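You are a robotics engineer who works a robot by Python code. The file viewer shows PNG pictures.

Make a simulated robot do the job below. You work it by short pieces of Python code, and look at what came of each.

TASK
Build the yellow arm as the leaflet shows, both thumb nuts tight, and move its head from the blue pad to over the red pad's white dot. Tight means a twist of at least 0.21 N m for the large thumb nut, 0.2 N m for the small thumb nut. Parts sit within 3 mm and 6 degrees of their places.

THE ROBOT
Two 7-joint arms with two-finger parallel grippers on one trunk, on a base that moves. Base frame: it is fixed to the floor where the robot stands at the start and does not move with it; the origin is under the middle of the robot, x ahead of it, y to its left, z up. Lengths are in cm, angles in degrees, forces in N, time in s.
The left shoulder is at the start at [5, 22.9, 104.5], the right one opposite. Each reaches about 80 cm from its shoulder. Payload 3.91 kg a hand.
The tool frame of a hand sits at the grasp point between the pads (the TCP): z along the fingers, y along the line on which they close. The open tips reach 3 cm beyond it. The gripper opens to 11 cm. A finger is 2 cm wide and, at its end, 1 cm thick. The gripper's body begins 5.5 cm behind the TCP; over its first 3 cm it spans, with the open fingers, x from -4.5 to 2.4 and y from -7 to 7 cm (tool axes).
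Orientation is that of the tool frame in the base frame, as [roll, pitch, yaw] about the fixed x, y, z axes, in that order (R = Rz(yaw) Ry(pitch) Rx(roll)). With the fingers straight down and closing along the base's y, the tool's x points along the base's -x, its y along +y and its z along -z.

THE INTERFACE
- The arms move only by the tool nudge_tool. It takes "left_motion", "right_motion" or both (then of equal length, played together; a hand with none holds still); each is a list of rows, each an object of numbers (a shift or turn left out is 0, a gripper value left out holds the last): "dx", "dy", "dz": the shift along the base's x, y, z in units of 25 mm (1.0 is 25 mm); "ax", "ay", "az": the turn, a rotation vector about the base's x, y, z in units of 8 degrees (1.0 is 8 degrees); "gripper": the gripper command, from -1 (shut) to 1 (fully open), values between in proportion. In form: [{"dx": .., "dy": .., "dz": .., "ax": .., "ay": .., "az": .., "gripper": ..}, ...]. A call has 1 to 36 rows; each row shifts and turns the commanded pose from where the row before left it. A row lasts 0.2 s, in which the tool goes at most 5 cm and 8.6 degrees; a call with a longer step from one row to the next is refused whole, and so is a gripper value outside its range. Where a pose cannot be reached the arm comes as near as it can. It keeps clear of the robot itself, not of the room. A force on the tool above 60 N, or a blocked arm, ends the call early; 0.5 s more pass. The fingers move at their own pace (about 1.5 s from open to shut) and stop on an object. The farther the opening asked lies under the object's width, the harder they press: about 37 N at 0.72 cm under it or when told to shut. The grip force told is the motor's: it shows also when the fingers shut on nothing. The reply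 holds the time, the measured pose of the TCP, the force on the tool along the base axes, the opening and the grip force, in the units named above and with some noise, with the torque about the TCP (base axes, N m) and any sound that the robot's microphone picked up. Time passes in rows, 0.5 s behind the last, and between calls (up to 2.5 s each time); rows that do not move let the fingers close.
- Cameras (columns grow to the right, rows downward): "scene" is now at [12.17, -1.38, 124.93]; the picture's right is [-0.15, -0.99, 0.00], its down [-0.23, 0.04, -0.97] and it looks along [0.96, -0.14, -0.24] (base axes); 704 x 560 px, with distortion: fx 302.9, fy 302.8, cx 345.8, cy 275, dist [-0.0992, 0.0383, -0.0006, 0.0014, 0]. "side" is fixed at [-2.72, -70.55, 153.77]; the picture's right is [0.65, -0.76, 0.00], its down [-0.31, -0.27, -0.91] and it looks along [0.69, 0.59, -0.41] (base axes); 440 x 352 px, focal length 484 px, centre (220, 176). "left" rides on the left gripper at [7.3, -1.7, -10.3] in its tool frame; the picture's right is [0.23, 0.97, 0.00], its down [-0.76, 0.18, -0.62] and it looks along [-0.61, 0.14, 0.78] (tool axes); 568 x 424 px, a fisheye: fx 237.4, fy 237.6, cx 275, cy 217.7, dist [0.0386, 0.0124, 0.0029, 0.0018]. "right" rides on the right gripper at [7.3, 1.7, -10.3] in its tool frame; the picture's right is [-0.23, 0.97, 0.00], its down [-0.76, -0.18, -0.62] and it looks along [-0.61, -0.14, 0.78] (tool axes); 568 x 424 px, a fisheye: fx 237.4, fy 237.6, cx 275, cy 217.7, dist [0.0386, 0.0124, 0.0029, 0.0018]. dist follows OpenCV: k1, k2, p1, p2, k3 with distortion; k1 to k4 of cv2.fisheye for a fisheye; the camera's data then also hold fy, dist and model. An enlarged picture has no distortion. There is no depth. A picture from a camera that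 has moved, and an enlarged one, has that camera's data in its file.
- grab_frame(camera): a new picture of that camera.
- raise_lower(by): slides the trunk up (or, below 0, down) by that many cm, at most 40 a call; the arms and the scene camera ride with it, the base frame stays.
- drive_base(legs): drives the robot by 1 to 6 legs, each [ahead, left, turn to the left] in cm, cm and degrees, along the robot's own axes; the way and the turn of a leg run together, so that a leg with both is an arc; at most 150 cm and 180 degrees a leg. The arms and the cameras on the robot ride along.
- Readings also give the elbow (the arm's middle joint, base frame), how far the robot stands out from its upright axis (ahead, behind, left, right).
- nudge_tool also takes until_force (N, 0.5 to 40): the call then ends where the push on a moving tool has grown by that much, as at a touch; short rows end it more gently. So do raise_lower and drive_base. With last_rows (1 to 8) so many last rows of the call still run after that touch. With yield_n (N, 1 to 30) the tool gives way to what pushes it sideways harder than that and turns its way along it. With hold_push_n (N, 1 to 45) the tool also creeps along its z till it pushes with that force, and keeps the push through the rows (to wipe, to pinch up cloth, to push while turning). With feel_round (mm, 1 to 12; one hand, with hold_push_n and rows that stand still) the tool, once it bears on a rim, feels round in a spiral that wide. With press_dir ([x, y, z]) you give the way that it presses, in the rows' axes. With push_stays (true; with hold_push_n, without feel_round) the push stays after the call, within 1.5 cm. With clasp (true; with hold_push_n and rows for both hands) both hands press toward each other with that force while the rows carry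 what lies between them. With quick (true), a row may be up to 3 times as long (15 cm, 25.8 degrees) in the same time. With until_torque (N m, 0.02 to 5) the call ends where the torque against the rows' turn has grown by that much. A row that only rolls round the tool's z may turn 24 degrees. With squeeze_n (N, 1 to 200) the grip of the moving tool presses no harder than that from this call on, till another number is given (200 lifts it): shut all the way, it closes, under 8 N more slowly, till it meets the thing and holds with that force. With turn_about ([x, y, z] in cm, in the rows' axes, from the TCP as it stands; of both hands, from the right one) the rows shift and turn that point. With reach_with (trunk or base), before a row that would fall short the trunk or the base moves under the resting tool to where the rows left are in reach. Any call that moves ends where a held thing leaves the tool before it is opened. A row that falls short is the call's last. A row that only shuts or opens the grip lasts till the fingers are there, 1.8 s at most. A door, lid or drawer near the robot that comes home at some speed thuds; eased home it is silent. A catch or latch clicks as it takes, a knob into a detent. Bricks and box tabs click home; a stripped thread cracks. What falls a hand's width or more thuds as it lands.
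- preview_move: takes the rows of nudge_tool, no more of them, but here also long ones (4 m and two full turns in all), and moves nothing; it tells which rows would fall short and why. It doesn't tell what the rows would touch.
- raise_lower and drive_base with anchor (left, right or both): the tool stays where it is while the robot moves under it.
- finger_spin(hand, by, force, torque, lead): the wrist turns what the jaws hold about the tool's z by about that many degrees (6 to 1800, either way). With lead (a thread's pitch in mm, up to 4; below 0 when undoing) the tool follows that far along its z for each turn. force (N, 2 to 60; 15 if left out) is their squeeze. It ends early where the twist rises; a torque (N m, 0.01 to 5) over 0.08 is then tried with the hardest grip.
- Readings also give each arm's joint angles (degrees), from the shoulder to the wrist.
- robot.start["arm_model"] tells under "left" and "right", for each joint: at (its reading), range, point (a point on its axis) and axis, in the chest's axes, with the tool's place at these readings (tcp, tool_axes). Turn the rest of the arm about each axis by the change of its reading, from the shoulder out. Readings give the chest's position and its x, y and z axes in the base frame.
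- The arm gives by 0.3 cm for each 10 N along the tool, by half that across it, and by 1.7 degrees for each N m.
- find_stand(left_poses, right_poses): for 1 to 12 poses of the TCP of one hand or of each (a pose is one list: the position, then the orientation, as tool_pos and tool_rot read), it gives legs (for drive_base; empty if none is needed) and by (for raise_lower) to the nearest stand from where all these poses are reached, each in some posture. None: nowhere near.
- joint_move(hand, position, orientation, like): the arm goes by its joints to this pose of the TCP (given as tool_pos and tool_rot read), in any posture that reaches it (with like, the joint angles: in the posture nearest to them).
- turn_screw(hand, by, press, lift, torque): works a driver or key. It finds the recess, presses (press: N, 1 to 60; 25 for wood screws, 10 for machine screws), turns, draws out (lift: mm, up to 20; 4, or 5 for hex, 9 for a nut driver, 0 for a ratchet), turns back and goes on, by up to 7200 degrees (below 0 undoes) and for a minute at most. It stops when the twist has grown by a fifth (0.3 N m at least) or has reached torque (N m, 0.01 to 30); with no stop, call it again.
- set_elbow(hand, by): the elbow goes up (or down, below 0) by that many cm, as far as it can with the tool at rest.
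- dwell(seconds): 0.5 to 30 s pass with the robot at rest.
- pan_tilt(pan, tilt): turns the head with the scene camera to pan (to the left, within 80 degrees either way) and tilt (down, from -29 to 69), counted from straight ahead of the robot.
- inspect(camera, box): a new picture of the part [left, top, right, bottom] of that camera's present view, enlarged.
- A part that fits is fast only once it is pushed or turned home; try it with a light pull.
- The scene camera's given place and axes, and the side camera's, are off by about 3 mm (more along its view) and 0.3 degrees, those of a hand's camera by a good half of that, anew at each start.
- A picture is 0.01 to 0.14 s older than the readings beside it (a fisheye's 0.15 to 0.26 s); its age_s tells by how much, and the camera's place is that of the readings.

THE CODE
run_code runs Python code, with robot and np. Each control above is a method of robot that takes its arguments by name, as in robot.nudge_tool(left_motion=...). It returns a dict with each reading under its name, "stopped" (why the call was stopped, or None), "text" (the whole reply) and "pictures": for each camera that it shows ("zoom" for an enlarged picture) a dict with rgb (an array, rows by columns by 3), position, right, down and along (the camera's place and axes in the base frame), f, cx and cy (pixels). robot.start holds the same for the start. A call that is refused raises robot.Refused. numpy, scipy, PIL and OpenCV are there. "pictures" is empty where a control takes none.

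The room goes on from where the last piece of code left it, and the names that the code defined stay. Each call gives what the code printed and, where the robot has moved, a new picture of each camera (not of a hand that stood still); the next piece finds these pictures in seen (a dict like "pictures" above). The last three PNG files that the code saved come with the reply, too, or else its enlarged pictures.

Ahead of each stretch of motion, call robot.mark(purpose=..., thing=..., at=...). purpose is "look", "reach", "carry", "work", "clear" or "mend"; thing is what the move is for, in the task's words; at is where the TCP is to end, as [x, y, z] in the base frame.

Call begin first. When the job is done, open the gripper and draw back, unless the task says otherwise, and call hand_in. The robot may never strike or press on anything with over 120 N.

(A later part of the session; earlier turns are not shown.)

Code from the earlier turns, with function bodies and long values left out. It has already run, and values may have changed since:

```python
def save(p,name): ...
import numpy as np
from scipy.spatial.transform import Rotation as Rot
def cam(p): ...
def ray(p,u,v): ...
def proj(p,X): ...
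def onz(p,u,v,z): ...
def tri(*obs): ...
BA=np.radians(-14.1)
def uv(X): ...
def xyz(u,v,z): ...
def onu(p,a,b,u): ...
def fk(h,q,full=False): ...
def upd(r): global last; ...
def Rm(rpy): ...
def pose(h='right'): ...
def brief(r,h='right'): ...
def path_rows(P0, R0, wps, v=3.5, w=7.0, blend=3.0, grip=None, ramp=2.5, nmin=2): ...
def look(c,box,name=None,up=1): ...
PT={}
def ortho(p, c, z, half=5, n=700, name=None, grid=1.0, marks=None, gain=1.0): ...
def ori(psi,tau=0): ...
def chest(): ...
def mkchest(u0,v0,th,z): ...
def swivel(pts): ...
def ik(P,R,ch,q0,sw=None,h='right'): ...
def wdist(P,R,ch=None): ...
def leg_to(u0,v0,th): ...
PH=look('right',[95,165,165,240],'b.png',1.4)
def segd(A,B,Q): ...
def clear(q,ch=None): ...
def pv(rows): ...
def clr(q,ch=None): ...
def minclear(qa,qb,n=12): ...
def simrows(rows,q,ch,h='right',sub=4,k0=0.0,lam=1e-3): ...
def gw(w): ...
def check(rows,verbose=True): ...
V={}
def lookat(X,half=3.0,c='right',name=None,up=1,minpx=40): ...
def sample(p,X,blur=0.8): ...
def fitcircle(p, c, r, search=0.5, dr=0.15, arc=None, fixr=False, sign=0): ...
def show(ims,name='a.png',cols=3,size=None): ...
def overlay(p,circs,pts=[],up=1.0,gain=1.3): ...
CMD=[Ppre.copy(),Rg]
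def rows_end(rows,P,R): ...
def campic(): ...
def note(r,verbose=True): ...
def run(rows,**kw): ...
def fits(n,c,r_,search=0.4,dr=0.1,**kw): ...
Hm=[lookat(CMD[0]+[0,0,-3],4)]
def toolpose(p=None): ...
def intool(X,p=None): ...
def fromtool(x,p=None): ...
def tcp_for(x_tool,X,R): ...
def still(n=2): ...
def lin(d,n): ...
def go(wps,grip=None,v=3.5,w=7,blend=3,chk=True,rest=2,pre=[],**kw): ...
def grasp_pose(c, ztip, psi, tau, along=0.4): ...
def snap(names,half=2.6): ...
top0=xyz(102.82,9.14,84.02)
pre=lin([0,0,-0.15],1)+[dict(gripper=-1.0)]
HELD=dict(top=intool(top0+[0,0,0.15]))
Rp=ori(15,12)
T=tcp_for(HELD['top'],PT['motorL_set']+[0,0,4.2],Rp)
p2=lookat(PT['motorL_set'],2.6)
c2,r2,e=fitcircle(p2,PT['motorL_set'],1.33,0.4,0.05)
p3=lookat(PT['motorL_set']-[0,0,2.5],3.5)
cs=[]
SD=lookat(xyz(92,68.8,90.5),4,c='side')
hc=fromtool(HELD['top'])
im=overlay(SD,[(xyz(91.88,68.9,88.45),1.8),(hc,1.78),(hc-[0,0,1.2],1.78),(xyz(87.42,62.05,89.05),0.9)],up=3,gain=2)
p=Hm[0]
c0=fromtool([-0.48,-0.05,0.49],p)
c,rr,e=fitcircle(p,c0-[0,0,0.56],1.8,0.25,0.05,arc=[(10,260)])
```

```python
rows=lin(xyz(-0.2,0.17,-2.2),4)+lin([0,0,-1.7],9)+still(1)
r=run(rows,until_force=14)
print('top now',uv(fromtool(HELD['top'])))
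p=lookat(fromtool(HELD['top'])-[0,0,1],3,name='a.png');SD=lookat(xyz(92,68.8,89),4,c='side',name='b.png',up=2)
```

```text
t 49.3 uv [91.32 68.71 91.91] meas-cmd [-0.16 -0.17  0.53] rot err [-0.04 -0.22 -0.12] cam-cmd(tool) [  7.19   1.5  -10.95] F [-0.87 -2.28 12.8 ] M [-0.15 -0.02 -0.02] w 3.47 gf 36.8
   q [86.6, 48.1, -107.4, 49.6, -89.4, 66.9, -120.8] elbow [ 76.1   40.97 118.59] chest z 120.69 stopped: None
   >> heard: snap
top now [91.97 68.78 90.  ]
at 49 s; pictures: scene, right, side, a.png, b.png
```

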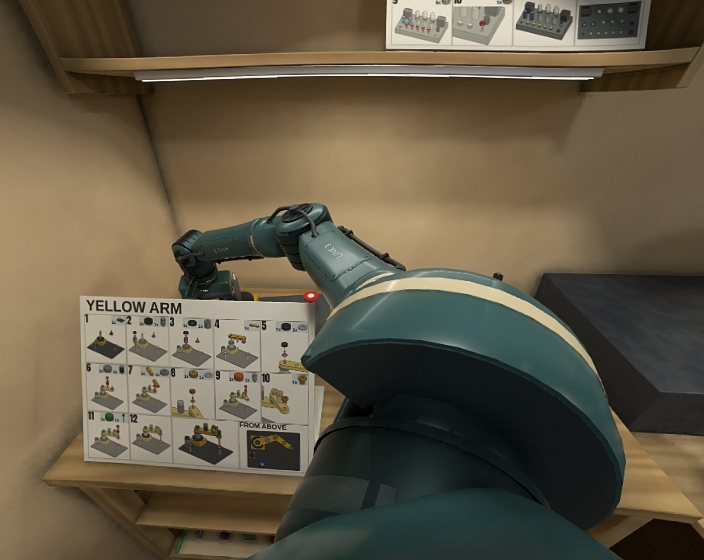

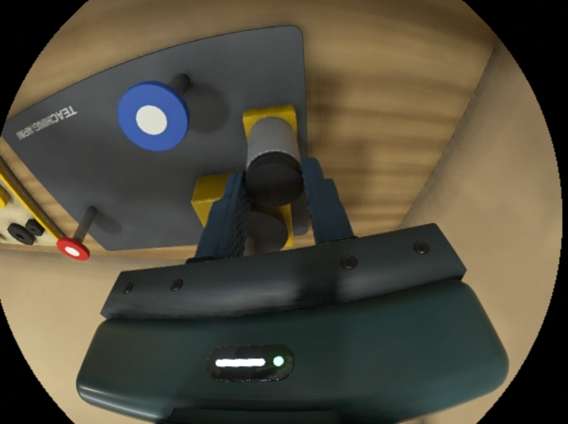

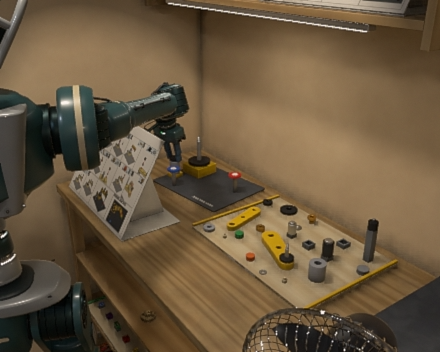

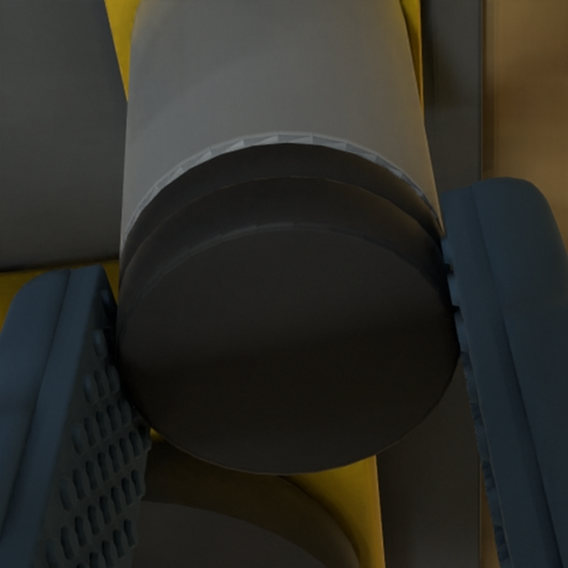

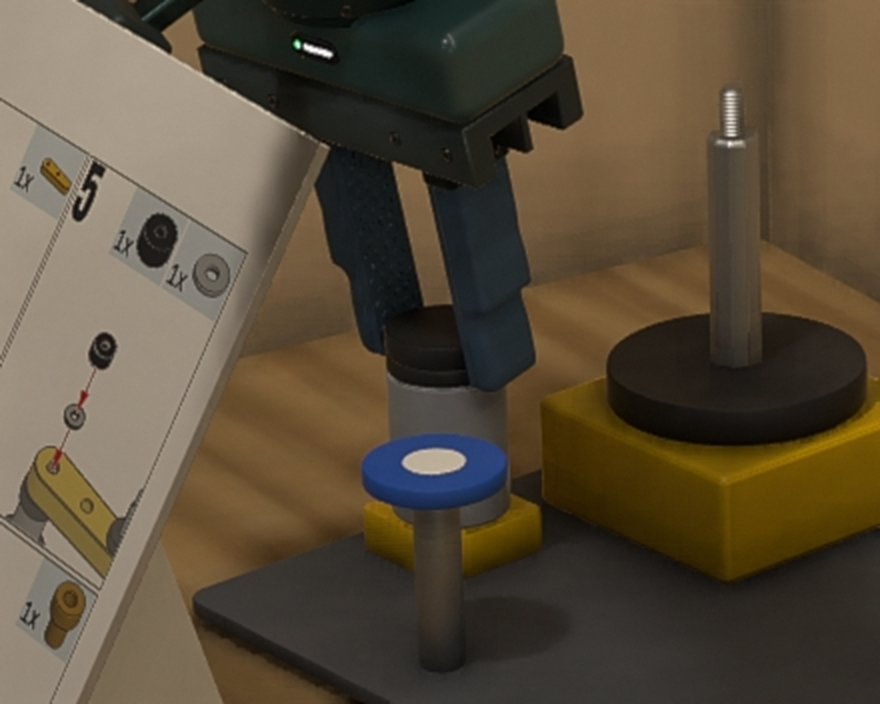

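```python
V['spacer']=[p for p in V['spacer']]
fits('spacer',xyz(89.45,-3.35,87.1),2.06,0.5,0.05)
G,Rg=grasp_pose(xyz(89.45,-3.35,0),85.2,-40,10,1.0)
robot.mark(purpose='clear',thing='black cap',at=list(CMD[0]+[0,0,6]))
robot.mark(purpose='reach',thing='grey spacer sleeve',at=list(G))
r=go([(CMD[0]+[0,0,6],None),(xyz(93,58,99),ori(10,12)),(xyz(92,15,98),ori(-28,10)),(G+[0,0,5],Rg)],pre=[dict(gripper=gw(6.0))],blend=4)
V['spacer']=[lookat(xyz(89.45,-3.35,87.1),3)]
V['capG']=[];V['probe']=[]
print(snap(['stud','l1M','l1D','capG','motorK','probe','washF']))
show(fits('spacer',xyz(89.45,-3.35,87.1),2.06,0.5,0.05))
```

```text
spacer [89.29 -3.47 87.1 ] 2.072 0.004
  spacer [89.32 -3.48 87.1 ] 2.064 0.004
  tri [89.31 -3.47 87.1 ] [0.01, 0.01]
rows 29 clear {'leaf': 3.7, 'wall': 18.0, 'left': 9.3, 'shelf': 11.7} maxerr 1.1 q end [ 102.  147.  -99.   81. -107.   79. -134.]
preview: every row is in reach
t 56.5 uv [89.02 -3.39 93.1 ] meas-cmd [-0.17 -0.26 -0.05] rot err [-0.15  0.13 -0.33] cam-cmd(tool) [  7.12   1.53 -10.23] F [ 0.27 -0.65  0.4 ] M [ 0.01  0.   -0.02] w 6.01 gf 0.1
   q [94.7, 146.7, -103.8, 80.8, -99.6, 71.4, -132.9] elbow [ 57.12  -1.71 117.95] chest z 120.48 stopped: None
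['stud', 'capG', 'motorK']
  spacer [89.4  -3.51 87.1 ] 2.073 0.004
at 57 s; pictures: scene, right, side, a.png
```

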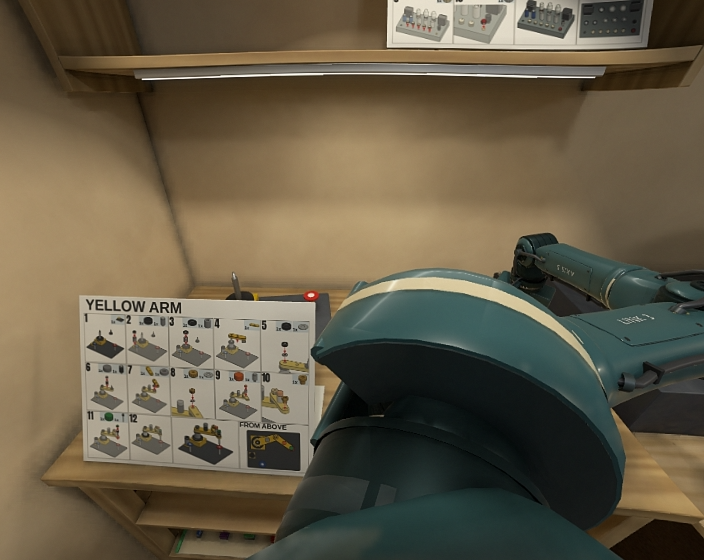

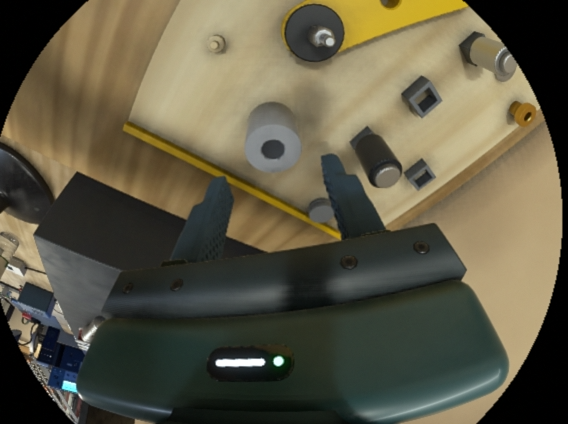

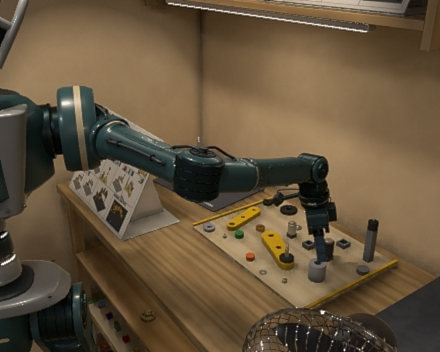

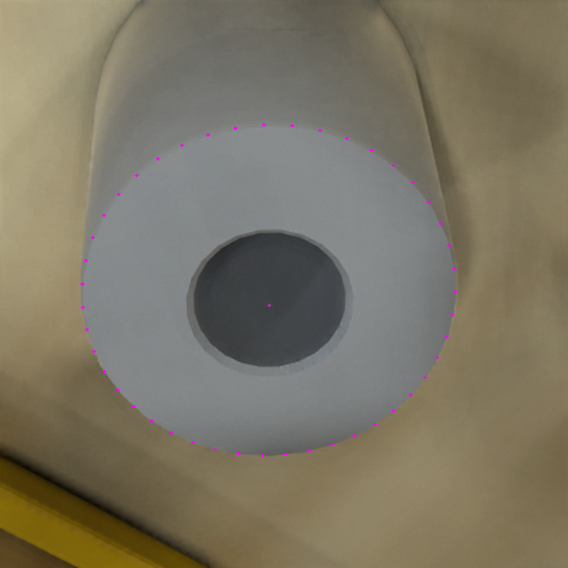

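```python
def rebase(): CMD[0]=toolpose()[0]
rebase()
top0=xyz(89.39,-3.5,87.1)
G,Rg=grasp_pose(top0,85.2,-40,10,1.0)
robot.mark(purpose='reach',thing='grey spacer sleeve',at=list(G))
r=go([(G,Rg)],v=2.2,rest=0,chk=False)
HELD=dict(top=intool(top0));print(HELD)
robot.mark(purpose='carry',thing='grey spacer sleeve',at=list(xyz(101,66.3,92.5)))
r=go([(G+[0,0,8],None),(xyz(95,14,102),ori(-20,10))],pre=[dict(gripper=-1.0)],blend=5,rest=0)
p=lookat(fromtool(HELD['top']),3);c,rr,e=fitcircle(p,fromtool(HELD['top']),2.07,0.4,0.05);print('held',uv(c),rr,e,intool(c))
print(leg_to(25.3,39.6,75))
```

```text
t 58.0 uv [89.05 -3.14 88.03] meas-cmd [-0.08  0.14 -0.12] rot err [-0.22  0.05 -0.33] cam-cmd(tool) [  7.3    1.84 -10.21] F [ 0.32 -0.85  0.1 ] M [-0.    0.01 -0.03] w 6.01 gf 0.0
   q [91.4, 142.7, -115.5, 77.6, -93.9, 58.8, -131.4] elbow [ 59.14  -0.82 119.12] chest z 120.5 stopped: None
{'top': array([-0.18, -0.09,  1.03])}
rows 12 clear {'leaf': 22.1, 'wall': 15.5, 'left': 52.2, 'shelf': 8.8} maxerr 0.0 q end [  76.  131.  -88.   91.  -89.   74. -128.]
preview: every row is in reach
t 61.2 uv [ 95.08  14.13 101.91] meas-cmd [ 0.08  0.13 -0.09] rot err [-0.09  0.03 -0.02] cam-cmd(tool) [  7.27   1.9  -10.34] F [ 1.09 -1.48 -1.7 ] M [ 0.01 -0.02  0.01] w 4.09 gf 37.2
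   q [63.6, 131.1, -87.4, 91.0, -80.9, 66.1, -129.2] elbow [ 65.61   3.74 128.92] chest z 120.61 stopped: None
held [ 95.35  14.06 101.09] 2.069605460235896 0.006454235833947351 [-0.11 -0.01  1.02]
[8.403543485819661, 2.2044669272709476, 4.860223689904428]
at 61 s; pictures: scene, right, side, 262_zoom.png
```

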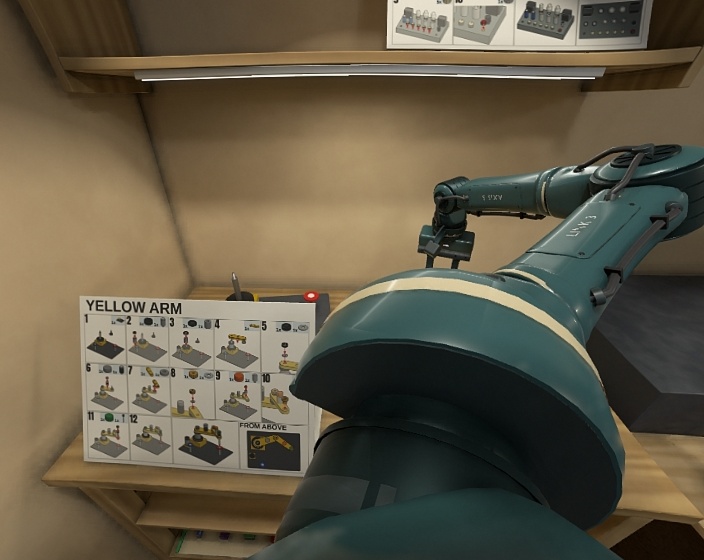

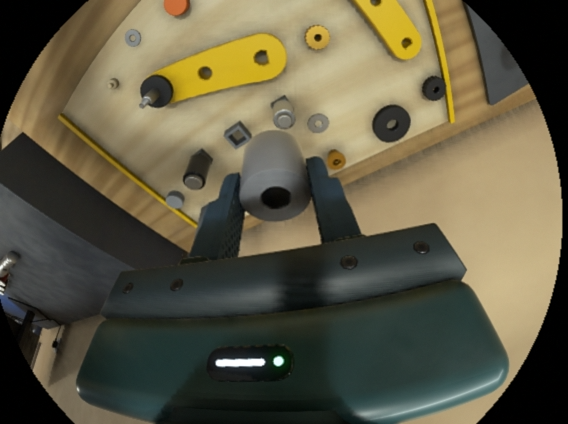

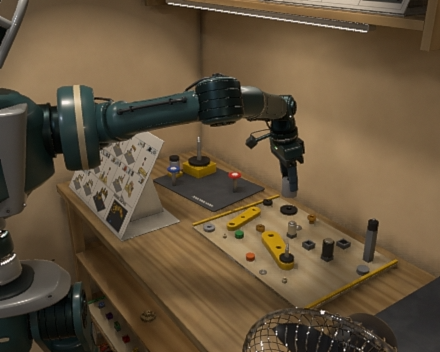

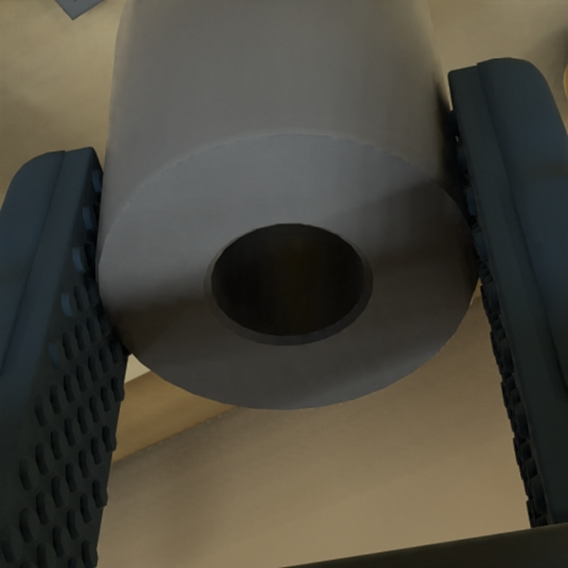

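```python
HELD['top']=intool(c)
def drive(u0,v0,th):
    c0,C0=chest();r=upd(robot.drive_base(legs=[leg_to(u0,v0,th)]));c1,C1=chest()
    CMD[1]=Rot.from_euler('z',np.arctan2(C1[1,0],C1[0,0])-np.arctan2(C0[1,0],C0[0,0]))*CMD[1];rebase();note(r)
    print('base',uv(c1),np.degrees(np.arctan2(C1[1,0],C1[0,0])-BA),'left hand',uv(r['left_tool_pos']));return r
r=drive(25.3,39.6,75)
PT['post']=xyz(101.1,66.4,96.05)
Rp=ori(15,10)
T=tcp_for(HELD['top'],PT['post']+xyz(0.5,-4.2,1.5+4.3),Rp)
r=go([(T,Rp)])
V['post']=[lookat(PT['post']-[0,0,1],2.0,name='a.png',up=1.5)]
V['rotor']=[lookat(xyz(101.1,66.4,87.1),5,name='b.png',up=1.5)]
snap(['blue','red'])
```

```text
t 62.8 uv [ 96.61  28.69 102.02] meas-cmd [0.02 0.12 0.04] rot err [-0.31 -0.02 -0.12] cam-cmd(tool) [  7.31   1.73 -10.26] F [-0.24 -0.68 -0.6 ] M [-0.01  0.03  0.02] w 4.09 gf 36.4
   q [63.6, 131.2, -87.5, 91.2, -80.9, 66.1, -129.2] elbow [ 67.9   15.6  128.87] chest z 120.59 stopped: None
base [ 25.24  39.48 120.59] 75.00755193052584 left hand [  3.74  75.43 105.93]
rows 15 clear {'leaf': 4.8, 'wall': 9.3, 'left': 15.7, 'shelf': 4.9} maxerr 0.0 q end [  66.   79.  -56.   61. -106.   89. -139.]
preview: every row is in reach
t 65.8 uv [101.17  62.44 102.76] meas-cmd [-0.15  0.3  -0.08] rot err [-0.16 -0.15 -0.13] cam-cmd(tool) [  7.33   2.06 -10.23] F [-0.83  0.41 -0.2 ] M [-0.01 -0.02 -0.02] w 4.09 gf 36.8
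   q [63.7, 78.3, -53.8, 61.3, -106.3, 89.1, -139.3] elbow [ 79.96  38.15 118.42] chest z 120.8 stopped: None
at 66 s; pictures: scene, right, left, side, a.png, b.png
```

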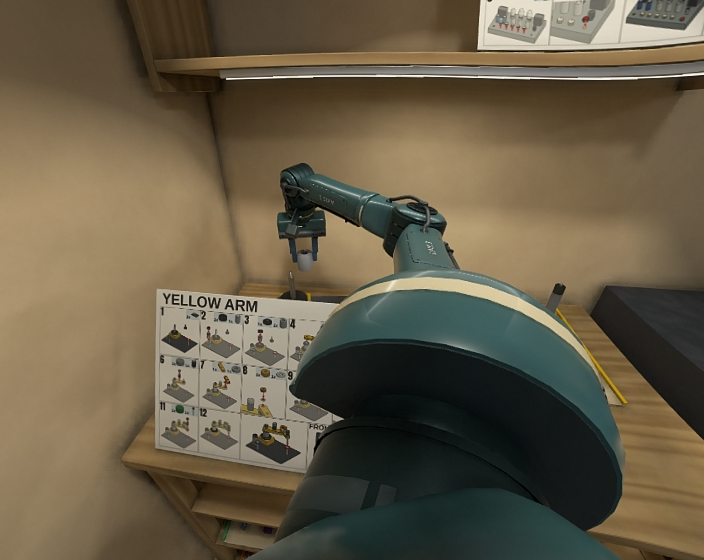

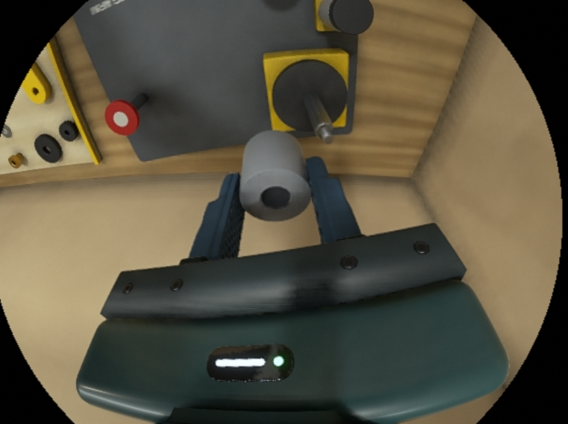

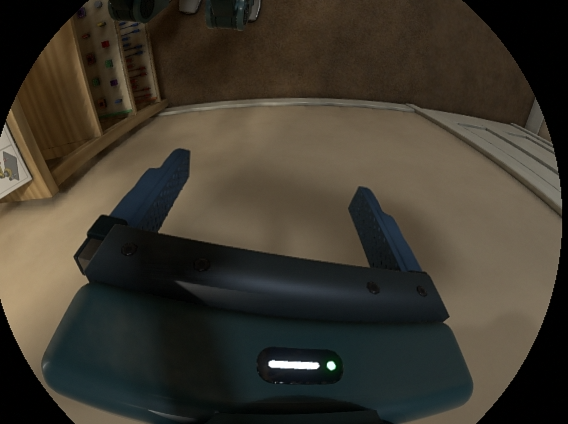

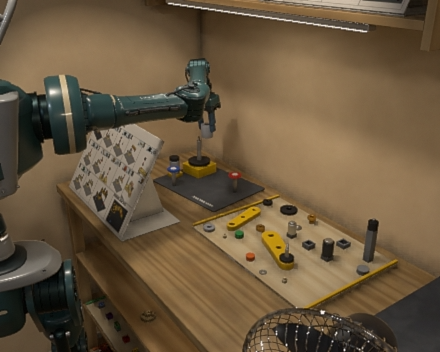

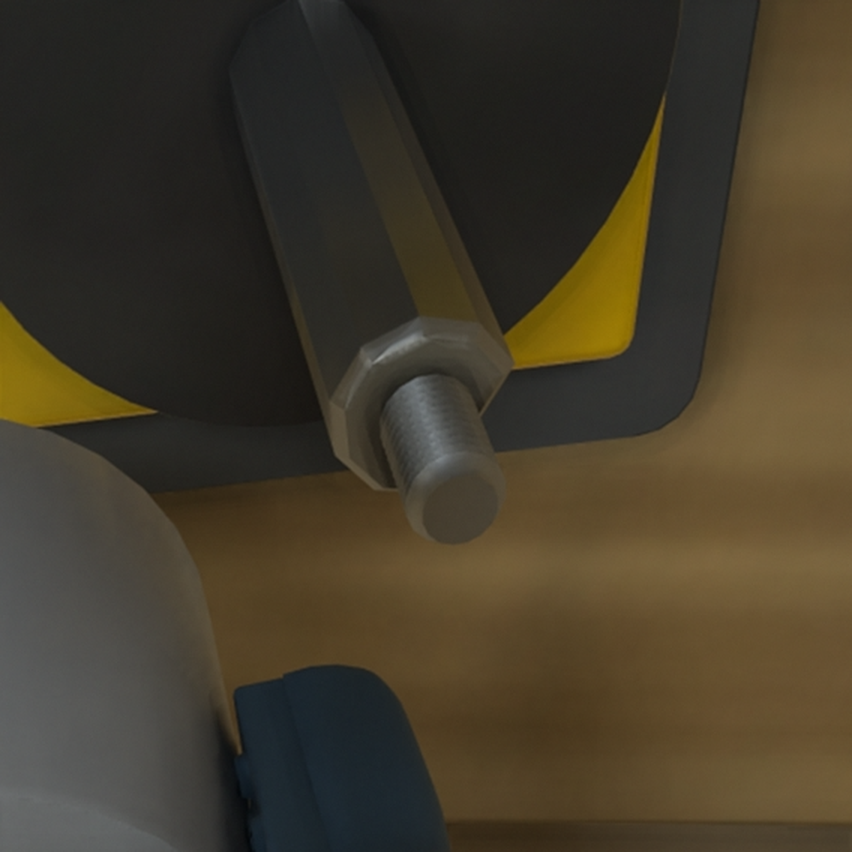

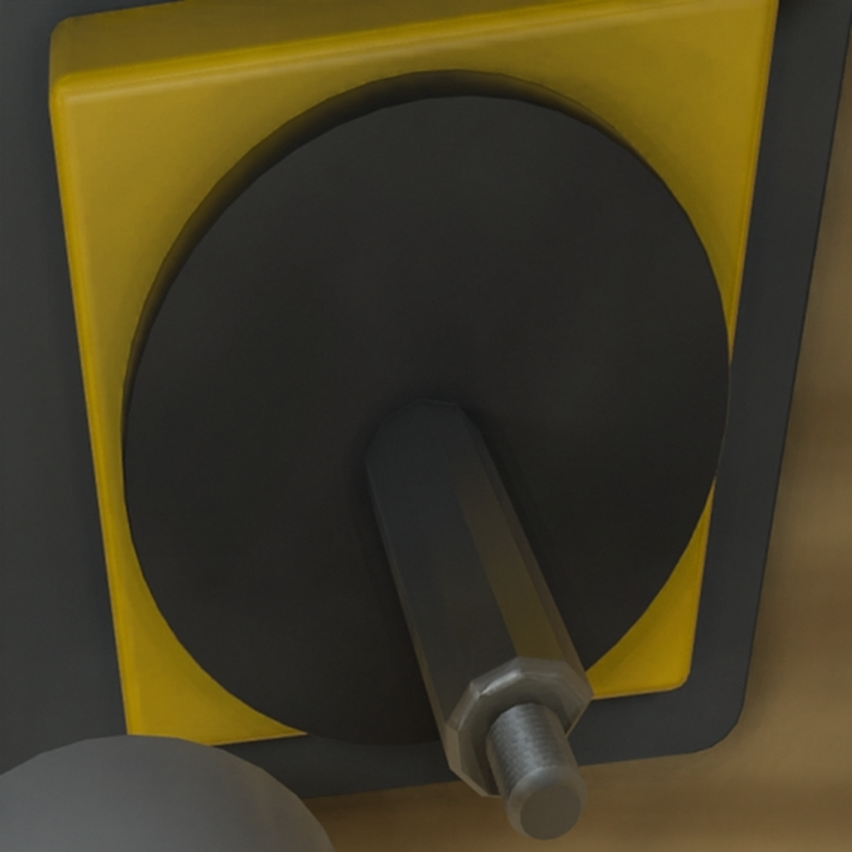

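```python
rebase()
fits('red',xyz(101.35,46.2,89.05),0.9,0.6,0.05)
ims=fits('rotor',xyz(101.0,66.5,87.1),3.85,0.7,0.15)
c1,r1,e=fitcircle(V['post'][0],xyz(101.0,66.5,96.1),0.29,0.6,0.05);print('tip',uv(c1),r1,e)
X,e=tri((V['post'][0],*proj(V['post'][0],c1)),(PH,245/1.4,653/1.4));print('tip tri with earlier hand view',uv(X),e)
SDp=lookat(xyz(101.1,66.4,97),6,c='side');SCp=lookat(xyz(101.1,66.4,98),5,c='scene')
show(ims+[overlay(V['post'][0],[(c1,r1)]),ortho(V['post'][0],c1,94.6,1.5,568,grid=0.5,gain=1.8)])
show([overlay(SDp,[],up=2,gain=1.3),overlay(SCp,[],gain=1.3)],name='b.png')
```

```text
red [101.38  46.16  89.05] 0.909 0.004
  red [101.33  46.3   89.05] 0.907 0.003
  red [101.39  46.19  89.05] 0.904 0.002
  tri [101.4   46.17  89.01] [0.04, 0.05, 0.01]
  rotor [100.9   66.74  87.1 ] 4.044 0.005
tip [100.41  66.18  96.1 ] 0.3444177506299028 0.008449858579618351
tip tri with earlier hand view [100.17  66.22  96.67] [0.2, 0.2]
at 66 s; pictures: a.png, b.png
```

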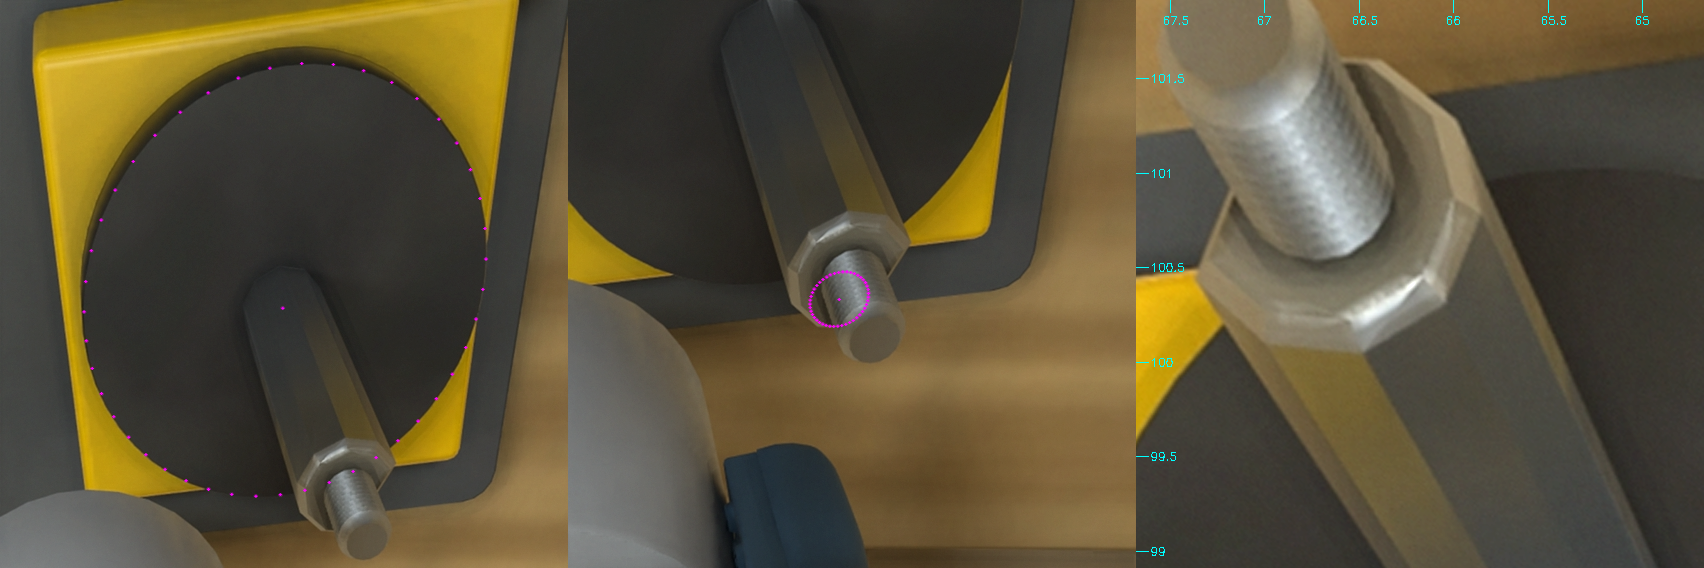

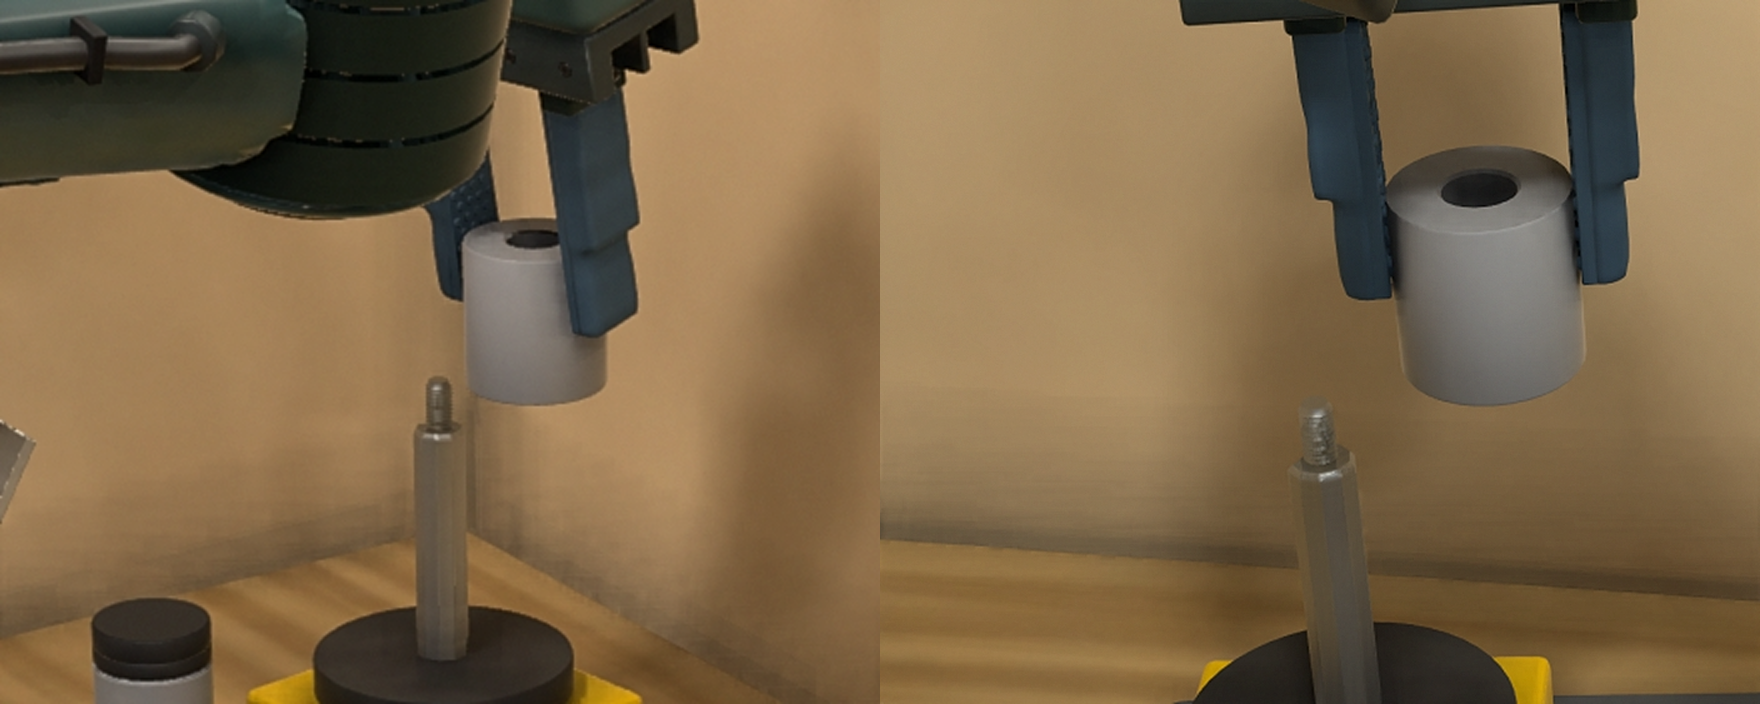

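```python
pp=V['post'][0]
c1,r1,e=fitcircle(pp,onz(pp,458/1.5,506/1.5,96.15),0.28,0.1,0.04);print('tip',uv(c1),r1,e)
X,e=tri((pp,*proj(pp,c1)),(PH,244/1.4,652/1.4));print('tip tri',uv(X),e)
for z in [87.1,87.25,87.4]:
    c,rr,e=fitcircle(V['rotor'][0],xyz(100.85,66.7,z),4.0,0.3,0.08);c2,r2,e2=fitcircle(PH,xyz(100.85,66.7,z),4.0,0.6,0.08);print(z,uv(c),rr,uv(c2),r2)
o,d=ray(pp,*proj(pp,c1))
for z in [96.0,96.15,96.3,96.45]: print(z,uv(o+d*(z-o[2])/d[2]))
hc=fromtool(HELD['top'])
show([overlay(SDp,[(hc,2.1),(hc-[0,0,4.3],2.1),(xyz(100.83,66.68,96.25),0.35),(xyz(100.83,66.68,87.3),4)],up=2,gain=1.3),overlay(SCp,[(hc,2.1),(hc-[0,0,4.3],2.1),(xyz(100.83,66.68,96.25),0.35),(xyz(100.83,66.68,87.3),4)],gain=1.3)],name='b.png')
```

```text
tip [100.89  66.7   96.15] 0.3134467967164519 0.0053433046783884774
tip tri [100.72  66.52  96.39] [0.09, 0.09]
87.1 [100.91  66.73  87.1 ] 4.049159165209004 [101.18  66.49  87.1 ] 3.9916749698846
87.25 [100.86  66.7   87.25] 4.024553735773253 [101.01  66.47  87.25] 3.9767986181772463
87.4 [100.8   66.67  87.4 ] 3.9997676995088502 [100.85  66.44  87.4 ] 3.964206642924388
96.0 [100.98  66.75  96.  ]
96.15 [100.89  66.7   96.15]
96.3 [100.81  66.65  96.3 ]
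96.45 [100.72  66.6   96.45]
at 66 s; pictures: b.png
```

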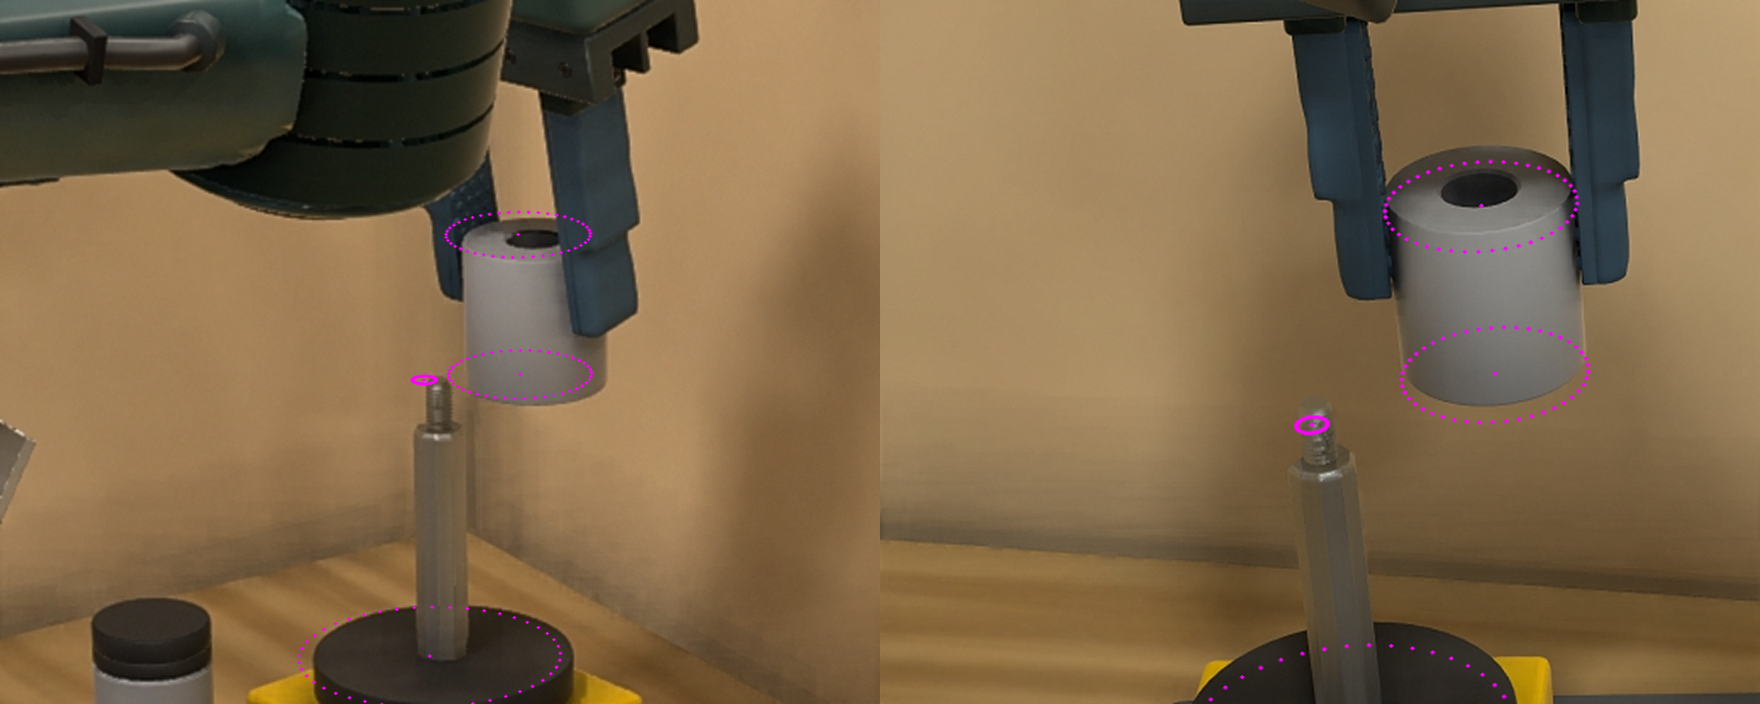

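```python
PT['post']=xyz(100.7,66.55,96.4)
T=tcp_for(HELD['top'],PT['post']+[0,0,4.3+0.9],Rp)
r=go([(T,Rp),(T-[0,0,1.3],Rp)],v=1.5,blend=0.6,chk=False)
hc=fromtool(HELD['top']);print('held',uv(hc))
SDp=lookat(xyz(101.1,66.4,97),5,c='side');SCp=lookat(xyz(101.1,66.4,97),4,c='scene')
show([overlay(SDp,[],up=2,gain=1.3),overlay(SCp,[],gain=1.3)],name='b.png')
```

```text
t 67.7 uv [100.53  66.38 101.27] meas-cmd [ 0.11 -0.1  -0.02] rot err [-0.16 -0.15 -0.23] cam-cmd(tool) [  7.23   1.75 -10.22] F [ 0.05  0.22 -1.  ] M [ 0.02 -0.03  0.  ] w 4.09 gf 36.6
   q [65.8, 71.3, -54.2, 56.5, -110.3, 88.9, -138.0] elbow [ 79.22  41.6  117.28] chest z 120.8 stopped: None
held [100.76  66.56 100.26]
at 68 s; pictures: scene, right, side, b.png
```

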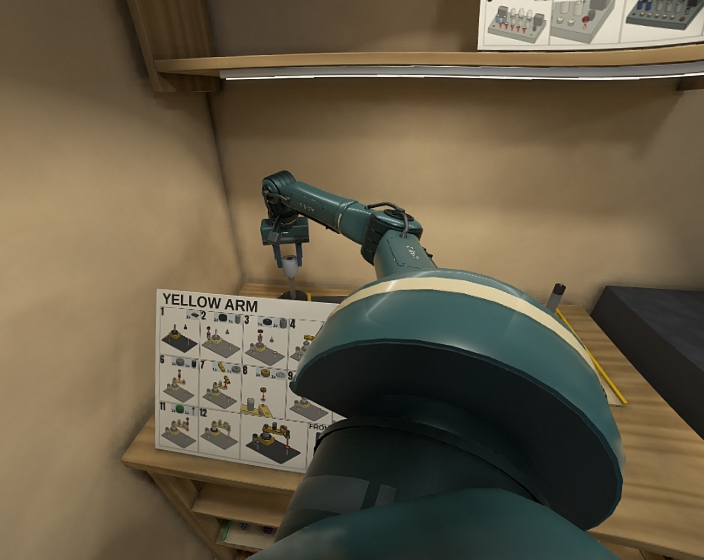

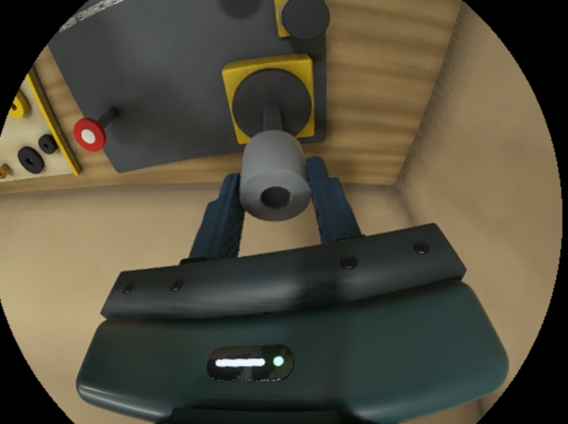

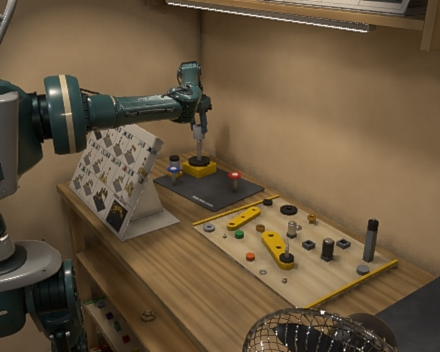

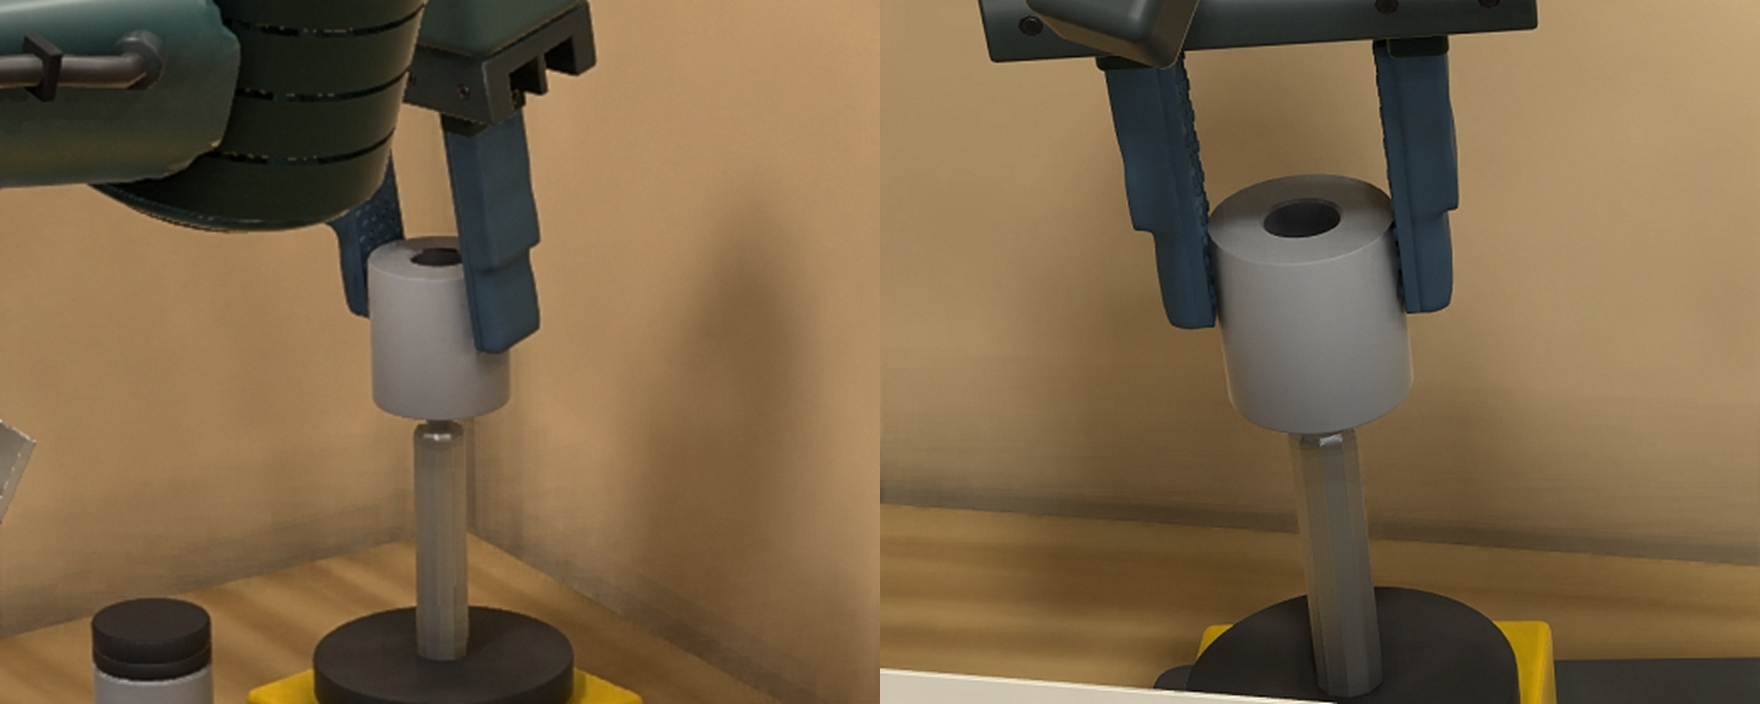

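```python
rebase()
rows=lin(xyz(-0.08,0.0,-0.6),2)+lin([0,0,-1.2],4)+lin([0,0,-6.0],12)+lin([0,0,-1.0],5)+still(1)
r=run(rows,until_force=10)
hc=fromtool(HELD['top']);print('held',uv(hc))
SDp=lookat(xyz(101.1,66.4,92),5,c='side');p=lookat(hc,4)
show([overlay(SDp,[],up=2,gain=1.3),overlay(p,[],gain=1.5)],name='b.png')
```

```text
t 72.7 uv [100.42  66.32  93.07] meas-cmd [ 0.02 -0.18  0.62] rot err [-0.07 -0.12 -0.32] cam-cmd(tool) [  7.19   1.75 -10.76] F [ 0.85 -0.1   9.  ] M [-0.04  0.08  0.05] w 4.09 gf 36.8
   q [56.2, 68.9, -55.9, 52.9, -107.3, 77.2, -137.7] elbow [ 79.1   42.01 114.69] chest z 120.8 stopped: None
held [100.69  66.62  91.97]
at 73 s; pictures: scene, right, side, b.png
```

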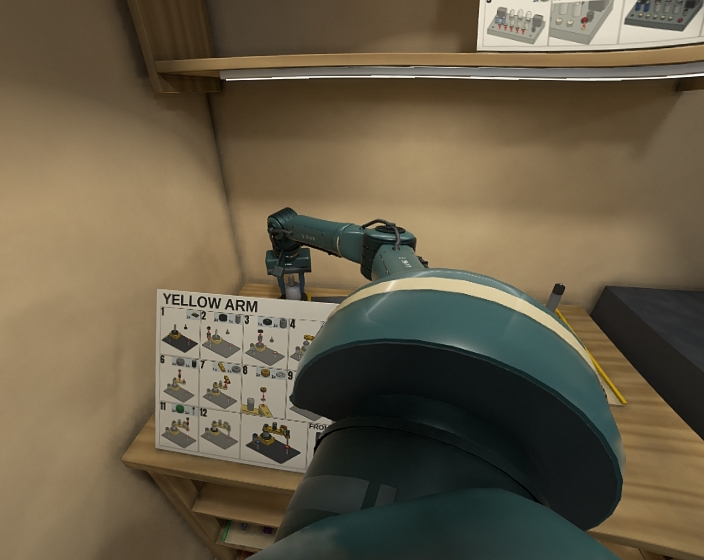

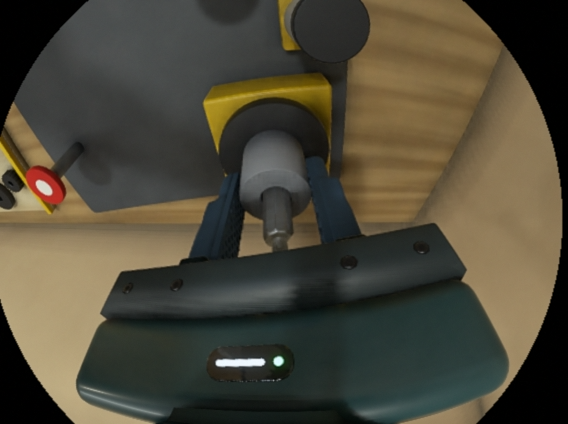

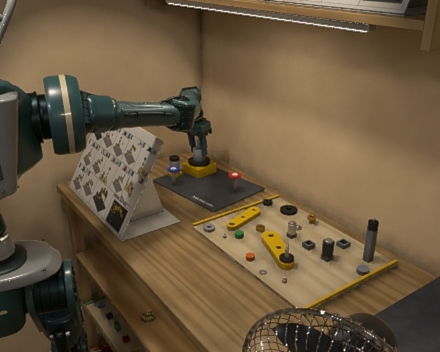

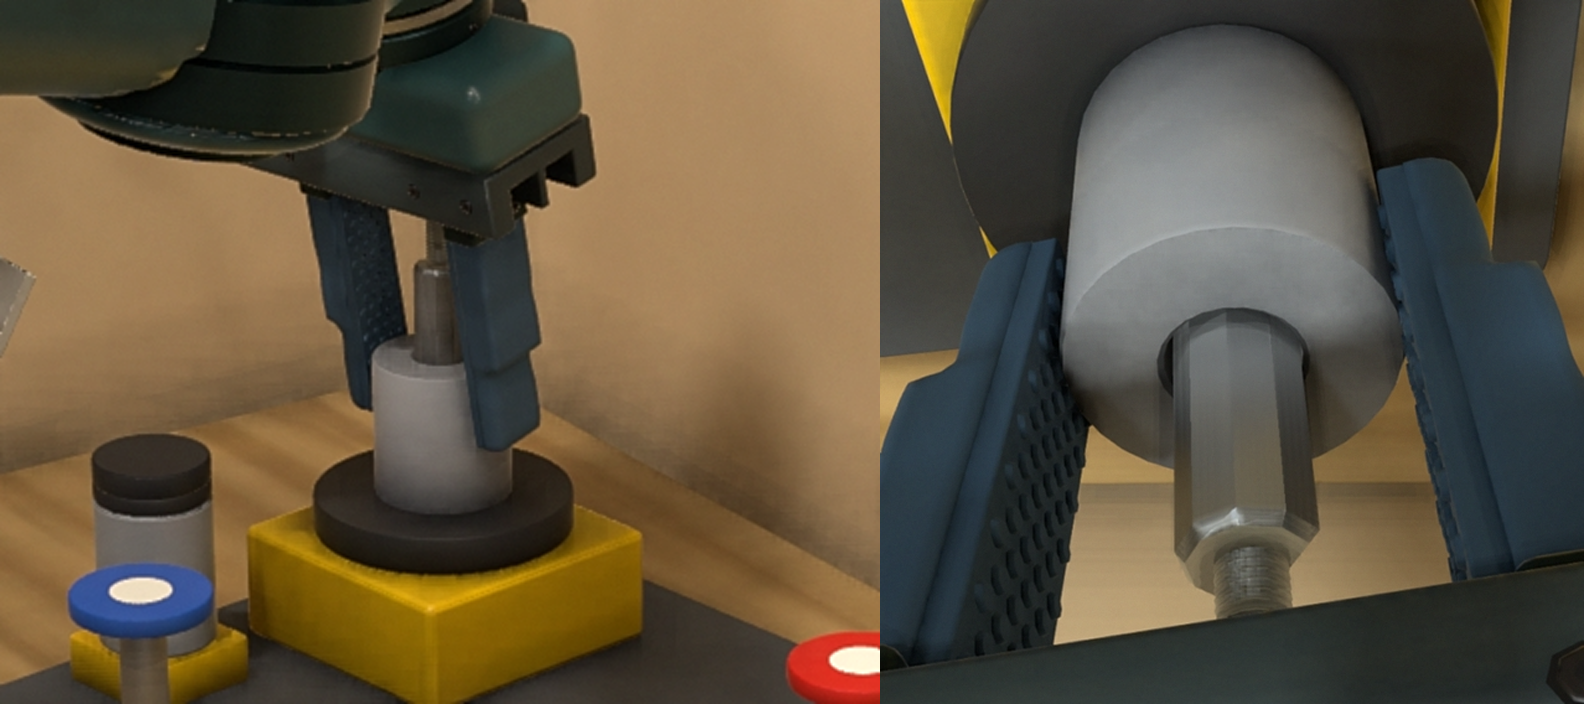

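```python
POSTC=p
print('spacer top',uv(hc))
fits('disc',xyz(106.8,25.4,83.85),2.5,0.6,0.2)
G,Rg=grasp_pose(xyz(106.7,25.4,0),83.15,-25,12)
robot.mark(purpose='clear',thing='grey spacer sleeve',at=list(CMD[0]+[0,0,8]))
robot.mark(purpose='reach',thing='black disc',at=list(G))
r=go([(CMD[0]+xyz(-0.5,0,9),None),(xyz(101,52,101),ori(5,10)),(G+xyz(-0.5,2,8),ori(-22,12)),(G+[0,0,5],Rg)],pre=[dict(gripper=gw(7.0))],blend=3)
rebase()
V['disc']=V['disc'][:1]
for n in ['l2D','l2M','l2E','nutS','l1D','l1M']: V[n]=[]
print(snap(['disc','nutL','bush','washB','l2D','l2M','l2E','nutS','l1D','l1M','motorS'],3))
show(fits('disc',xyz(106.7,25.4,83.85),2.5,0.5,0.15)+fits('nutL',xyz(104.7,32.5,84.2),0.4,0.5,0.08))
```

```text
spacer top [100.69  66.62  91.97]
  disc [106.92  25.59  83.85] 2.658 0.004
rows 21 clear {'leaf': 1.1, 'wall': 4.5, 'left': 11.5, 'shelf': 7.2} maxerr 0.0 q end [  58.  107. -107.   54.  -58.   50. -140.]
preview: every row is in reach
t 78.4 uv [106.03  25.52  91.02] meas-cmd [-0.18 -0.11 -0.06] rot err [-0.13 -0.27  0.3 ] cam-cmd(tool) [  7.47   1.58 -10.27] F [-0.39 -1.33 -0.9 ] M [-0.01 -0.   -0.02] w 6.97 gf 0.0
   q [55.8, 106.4, -107.6, 54.2, -56.5, 48.4, -141.2] elbow [ 76.37  25.03 124.29] chest z 120.94 stopped: None
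['disc', 'nutL', 'bush', 'washB', 'nutS', 'motorS']
  disc [106.92  25.59  83.85] 2.658 0.004
  disc [106.7   25.76  83.85] 2.642 0.005
  tri [106.91  25.67  83.69] [0.11, 0.11]
  nutL [104.27  32.68  84.2 ] 0.346 0.014
at 78 s; pictures: scene, right, side, a.png
```

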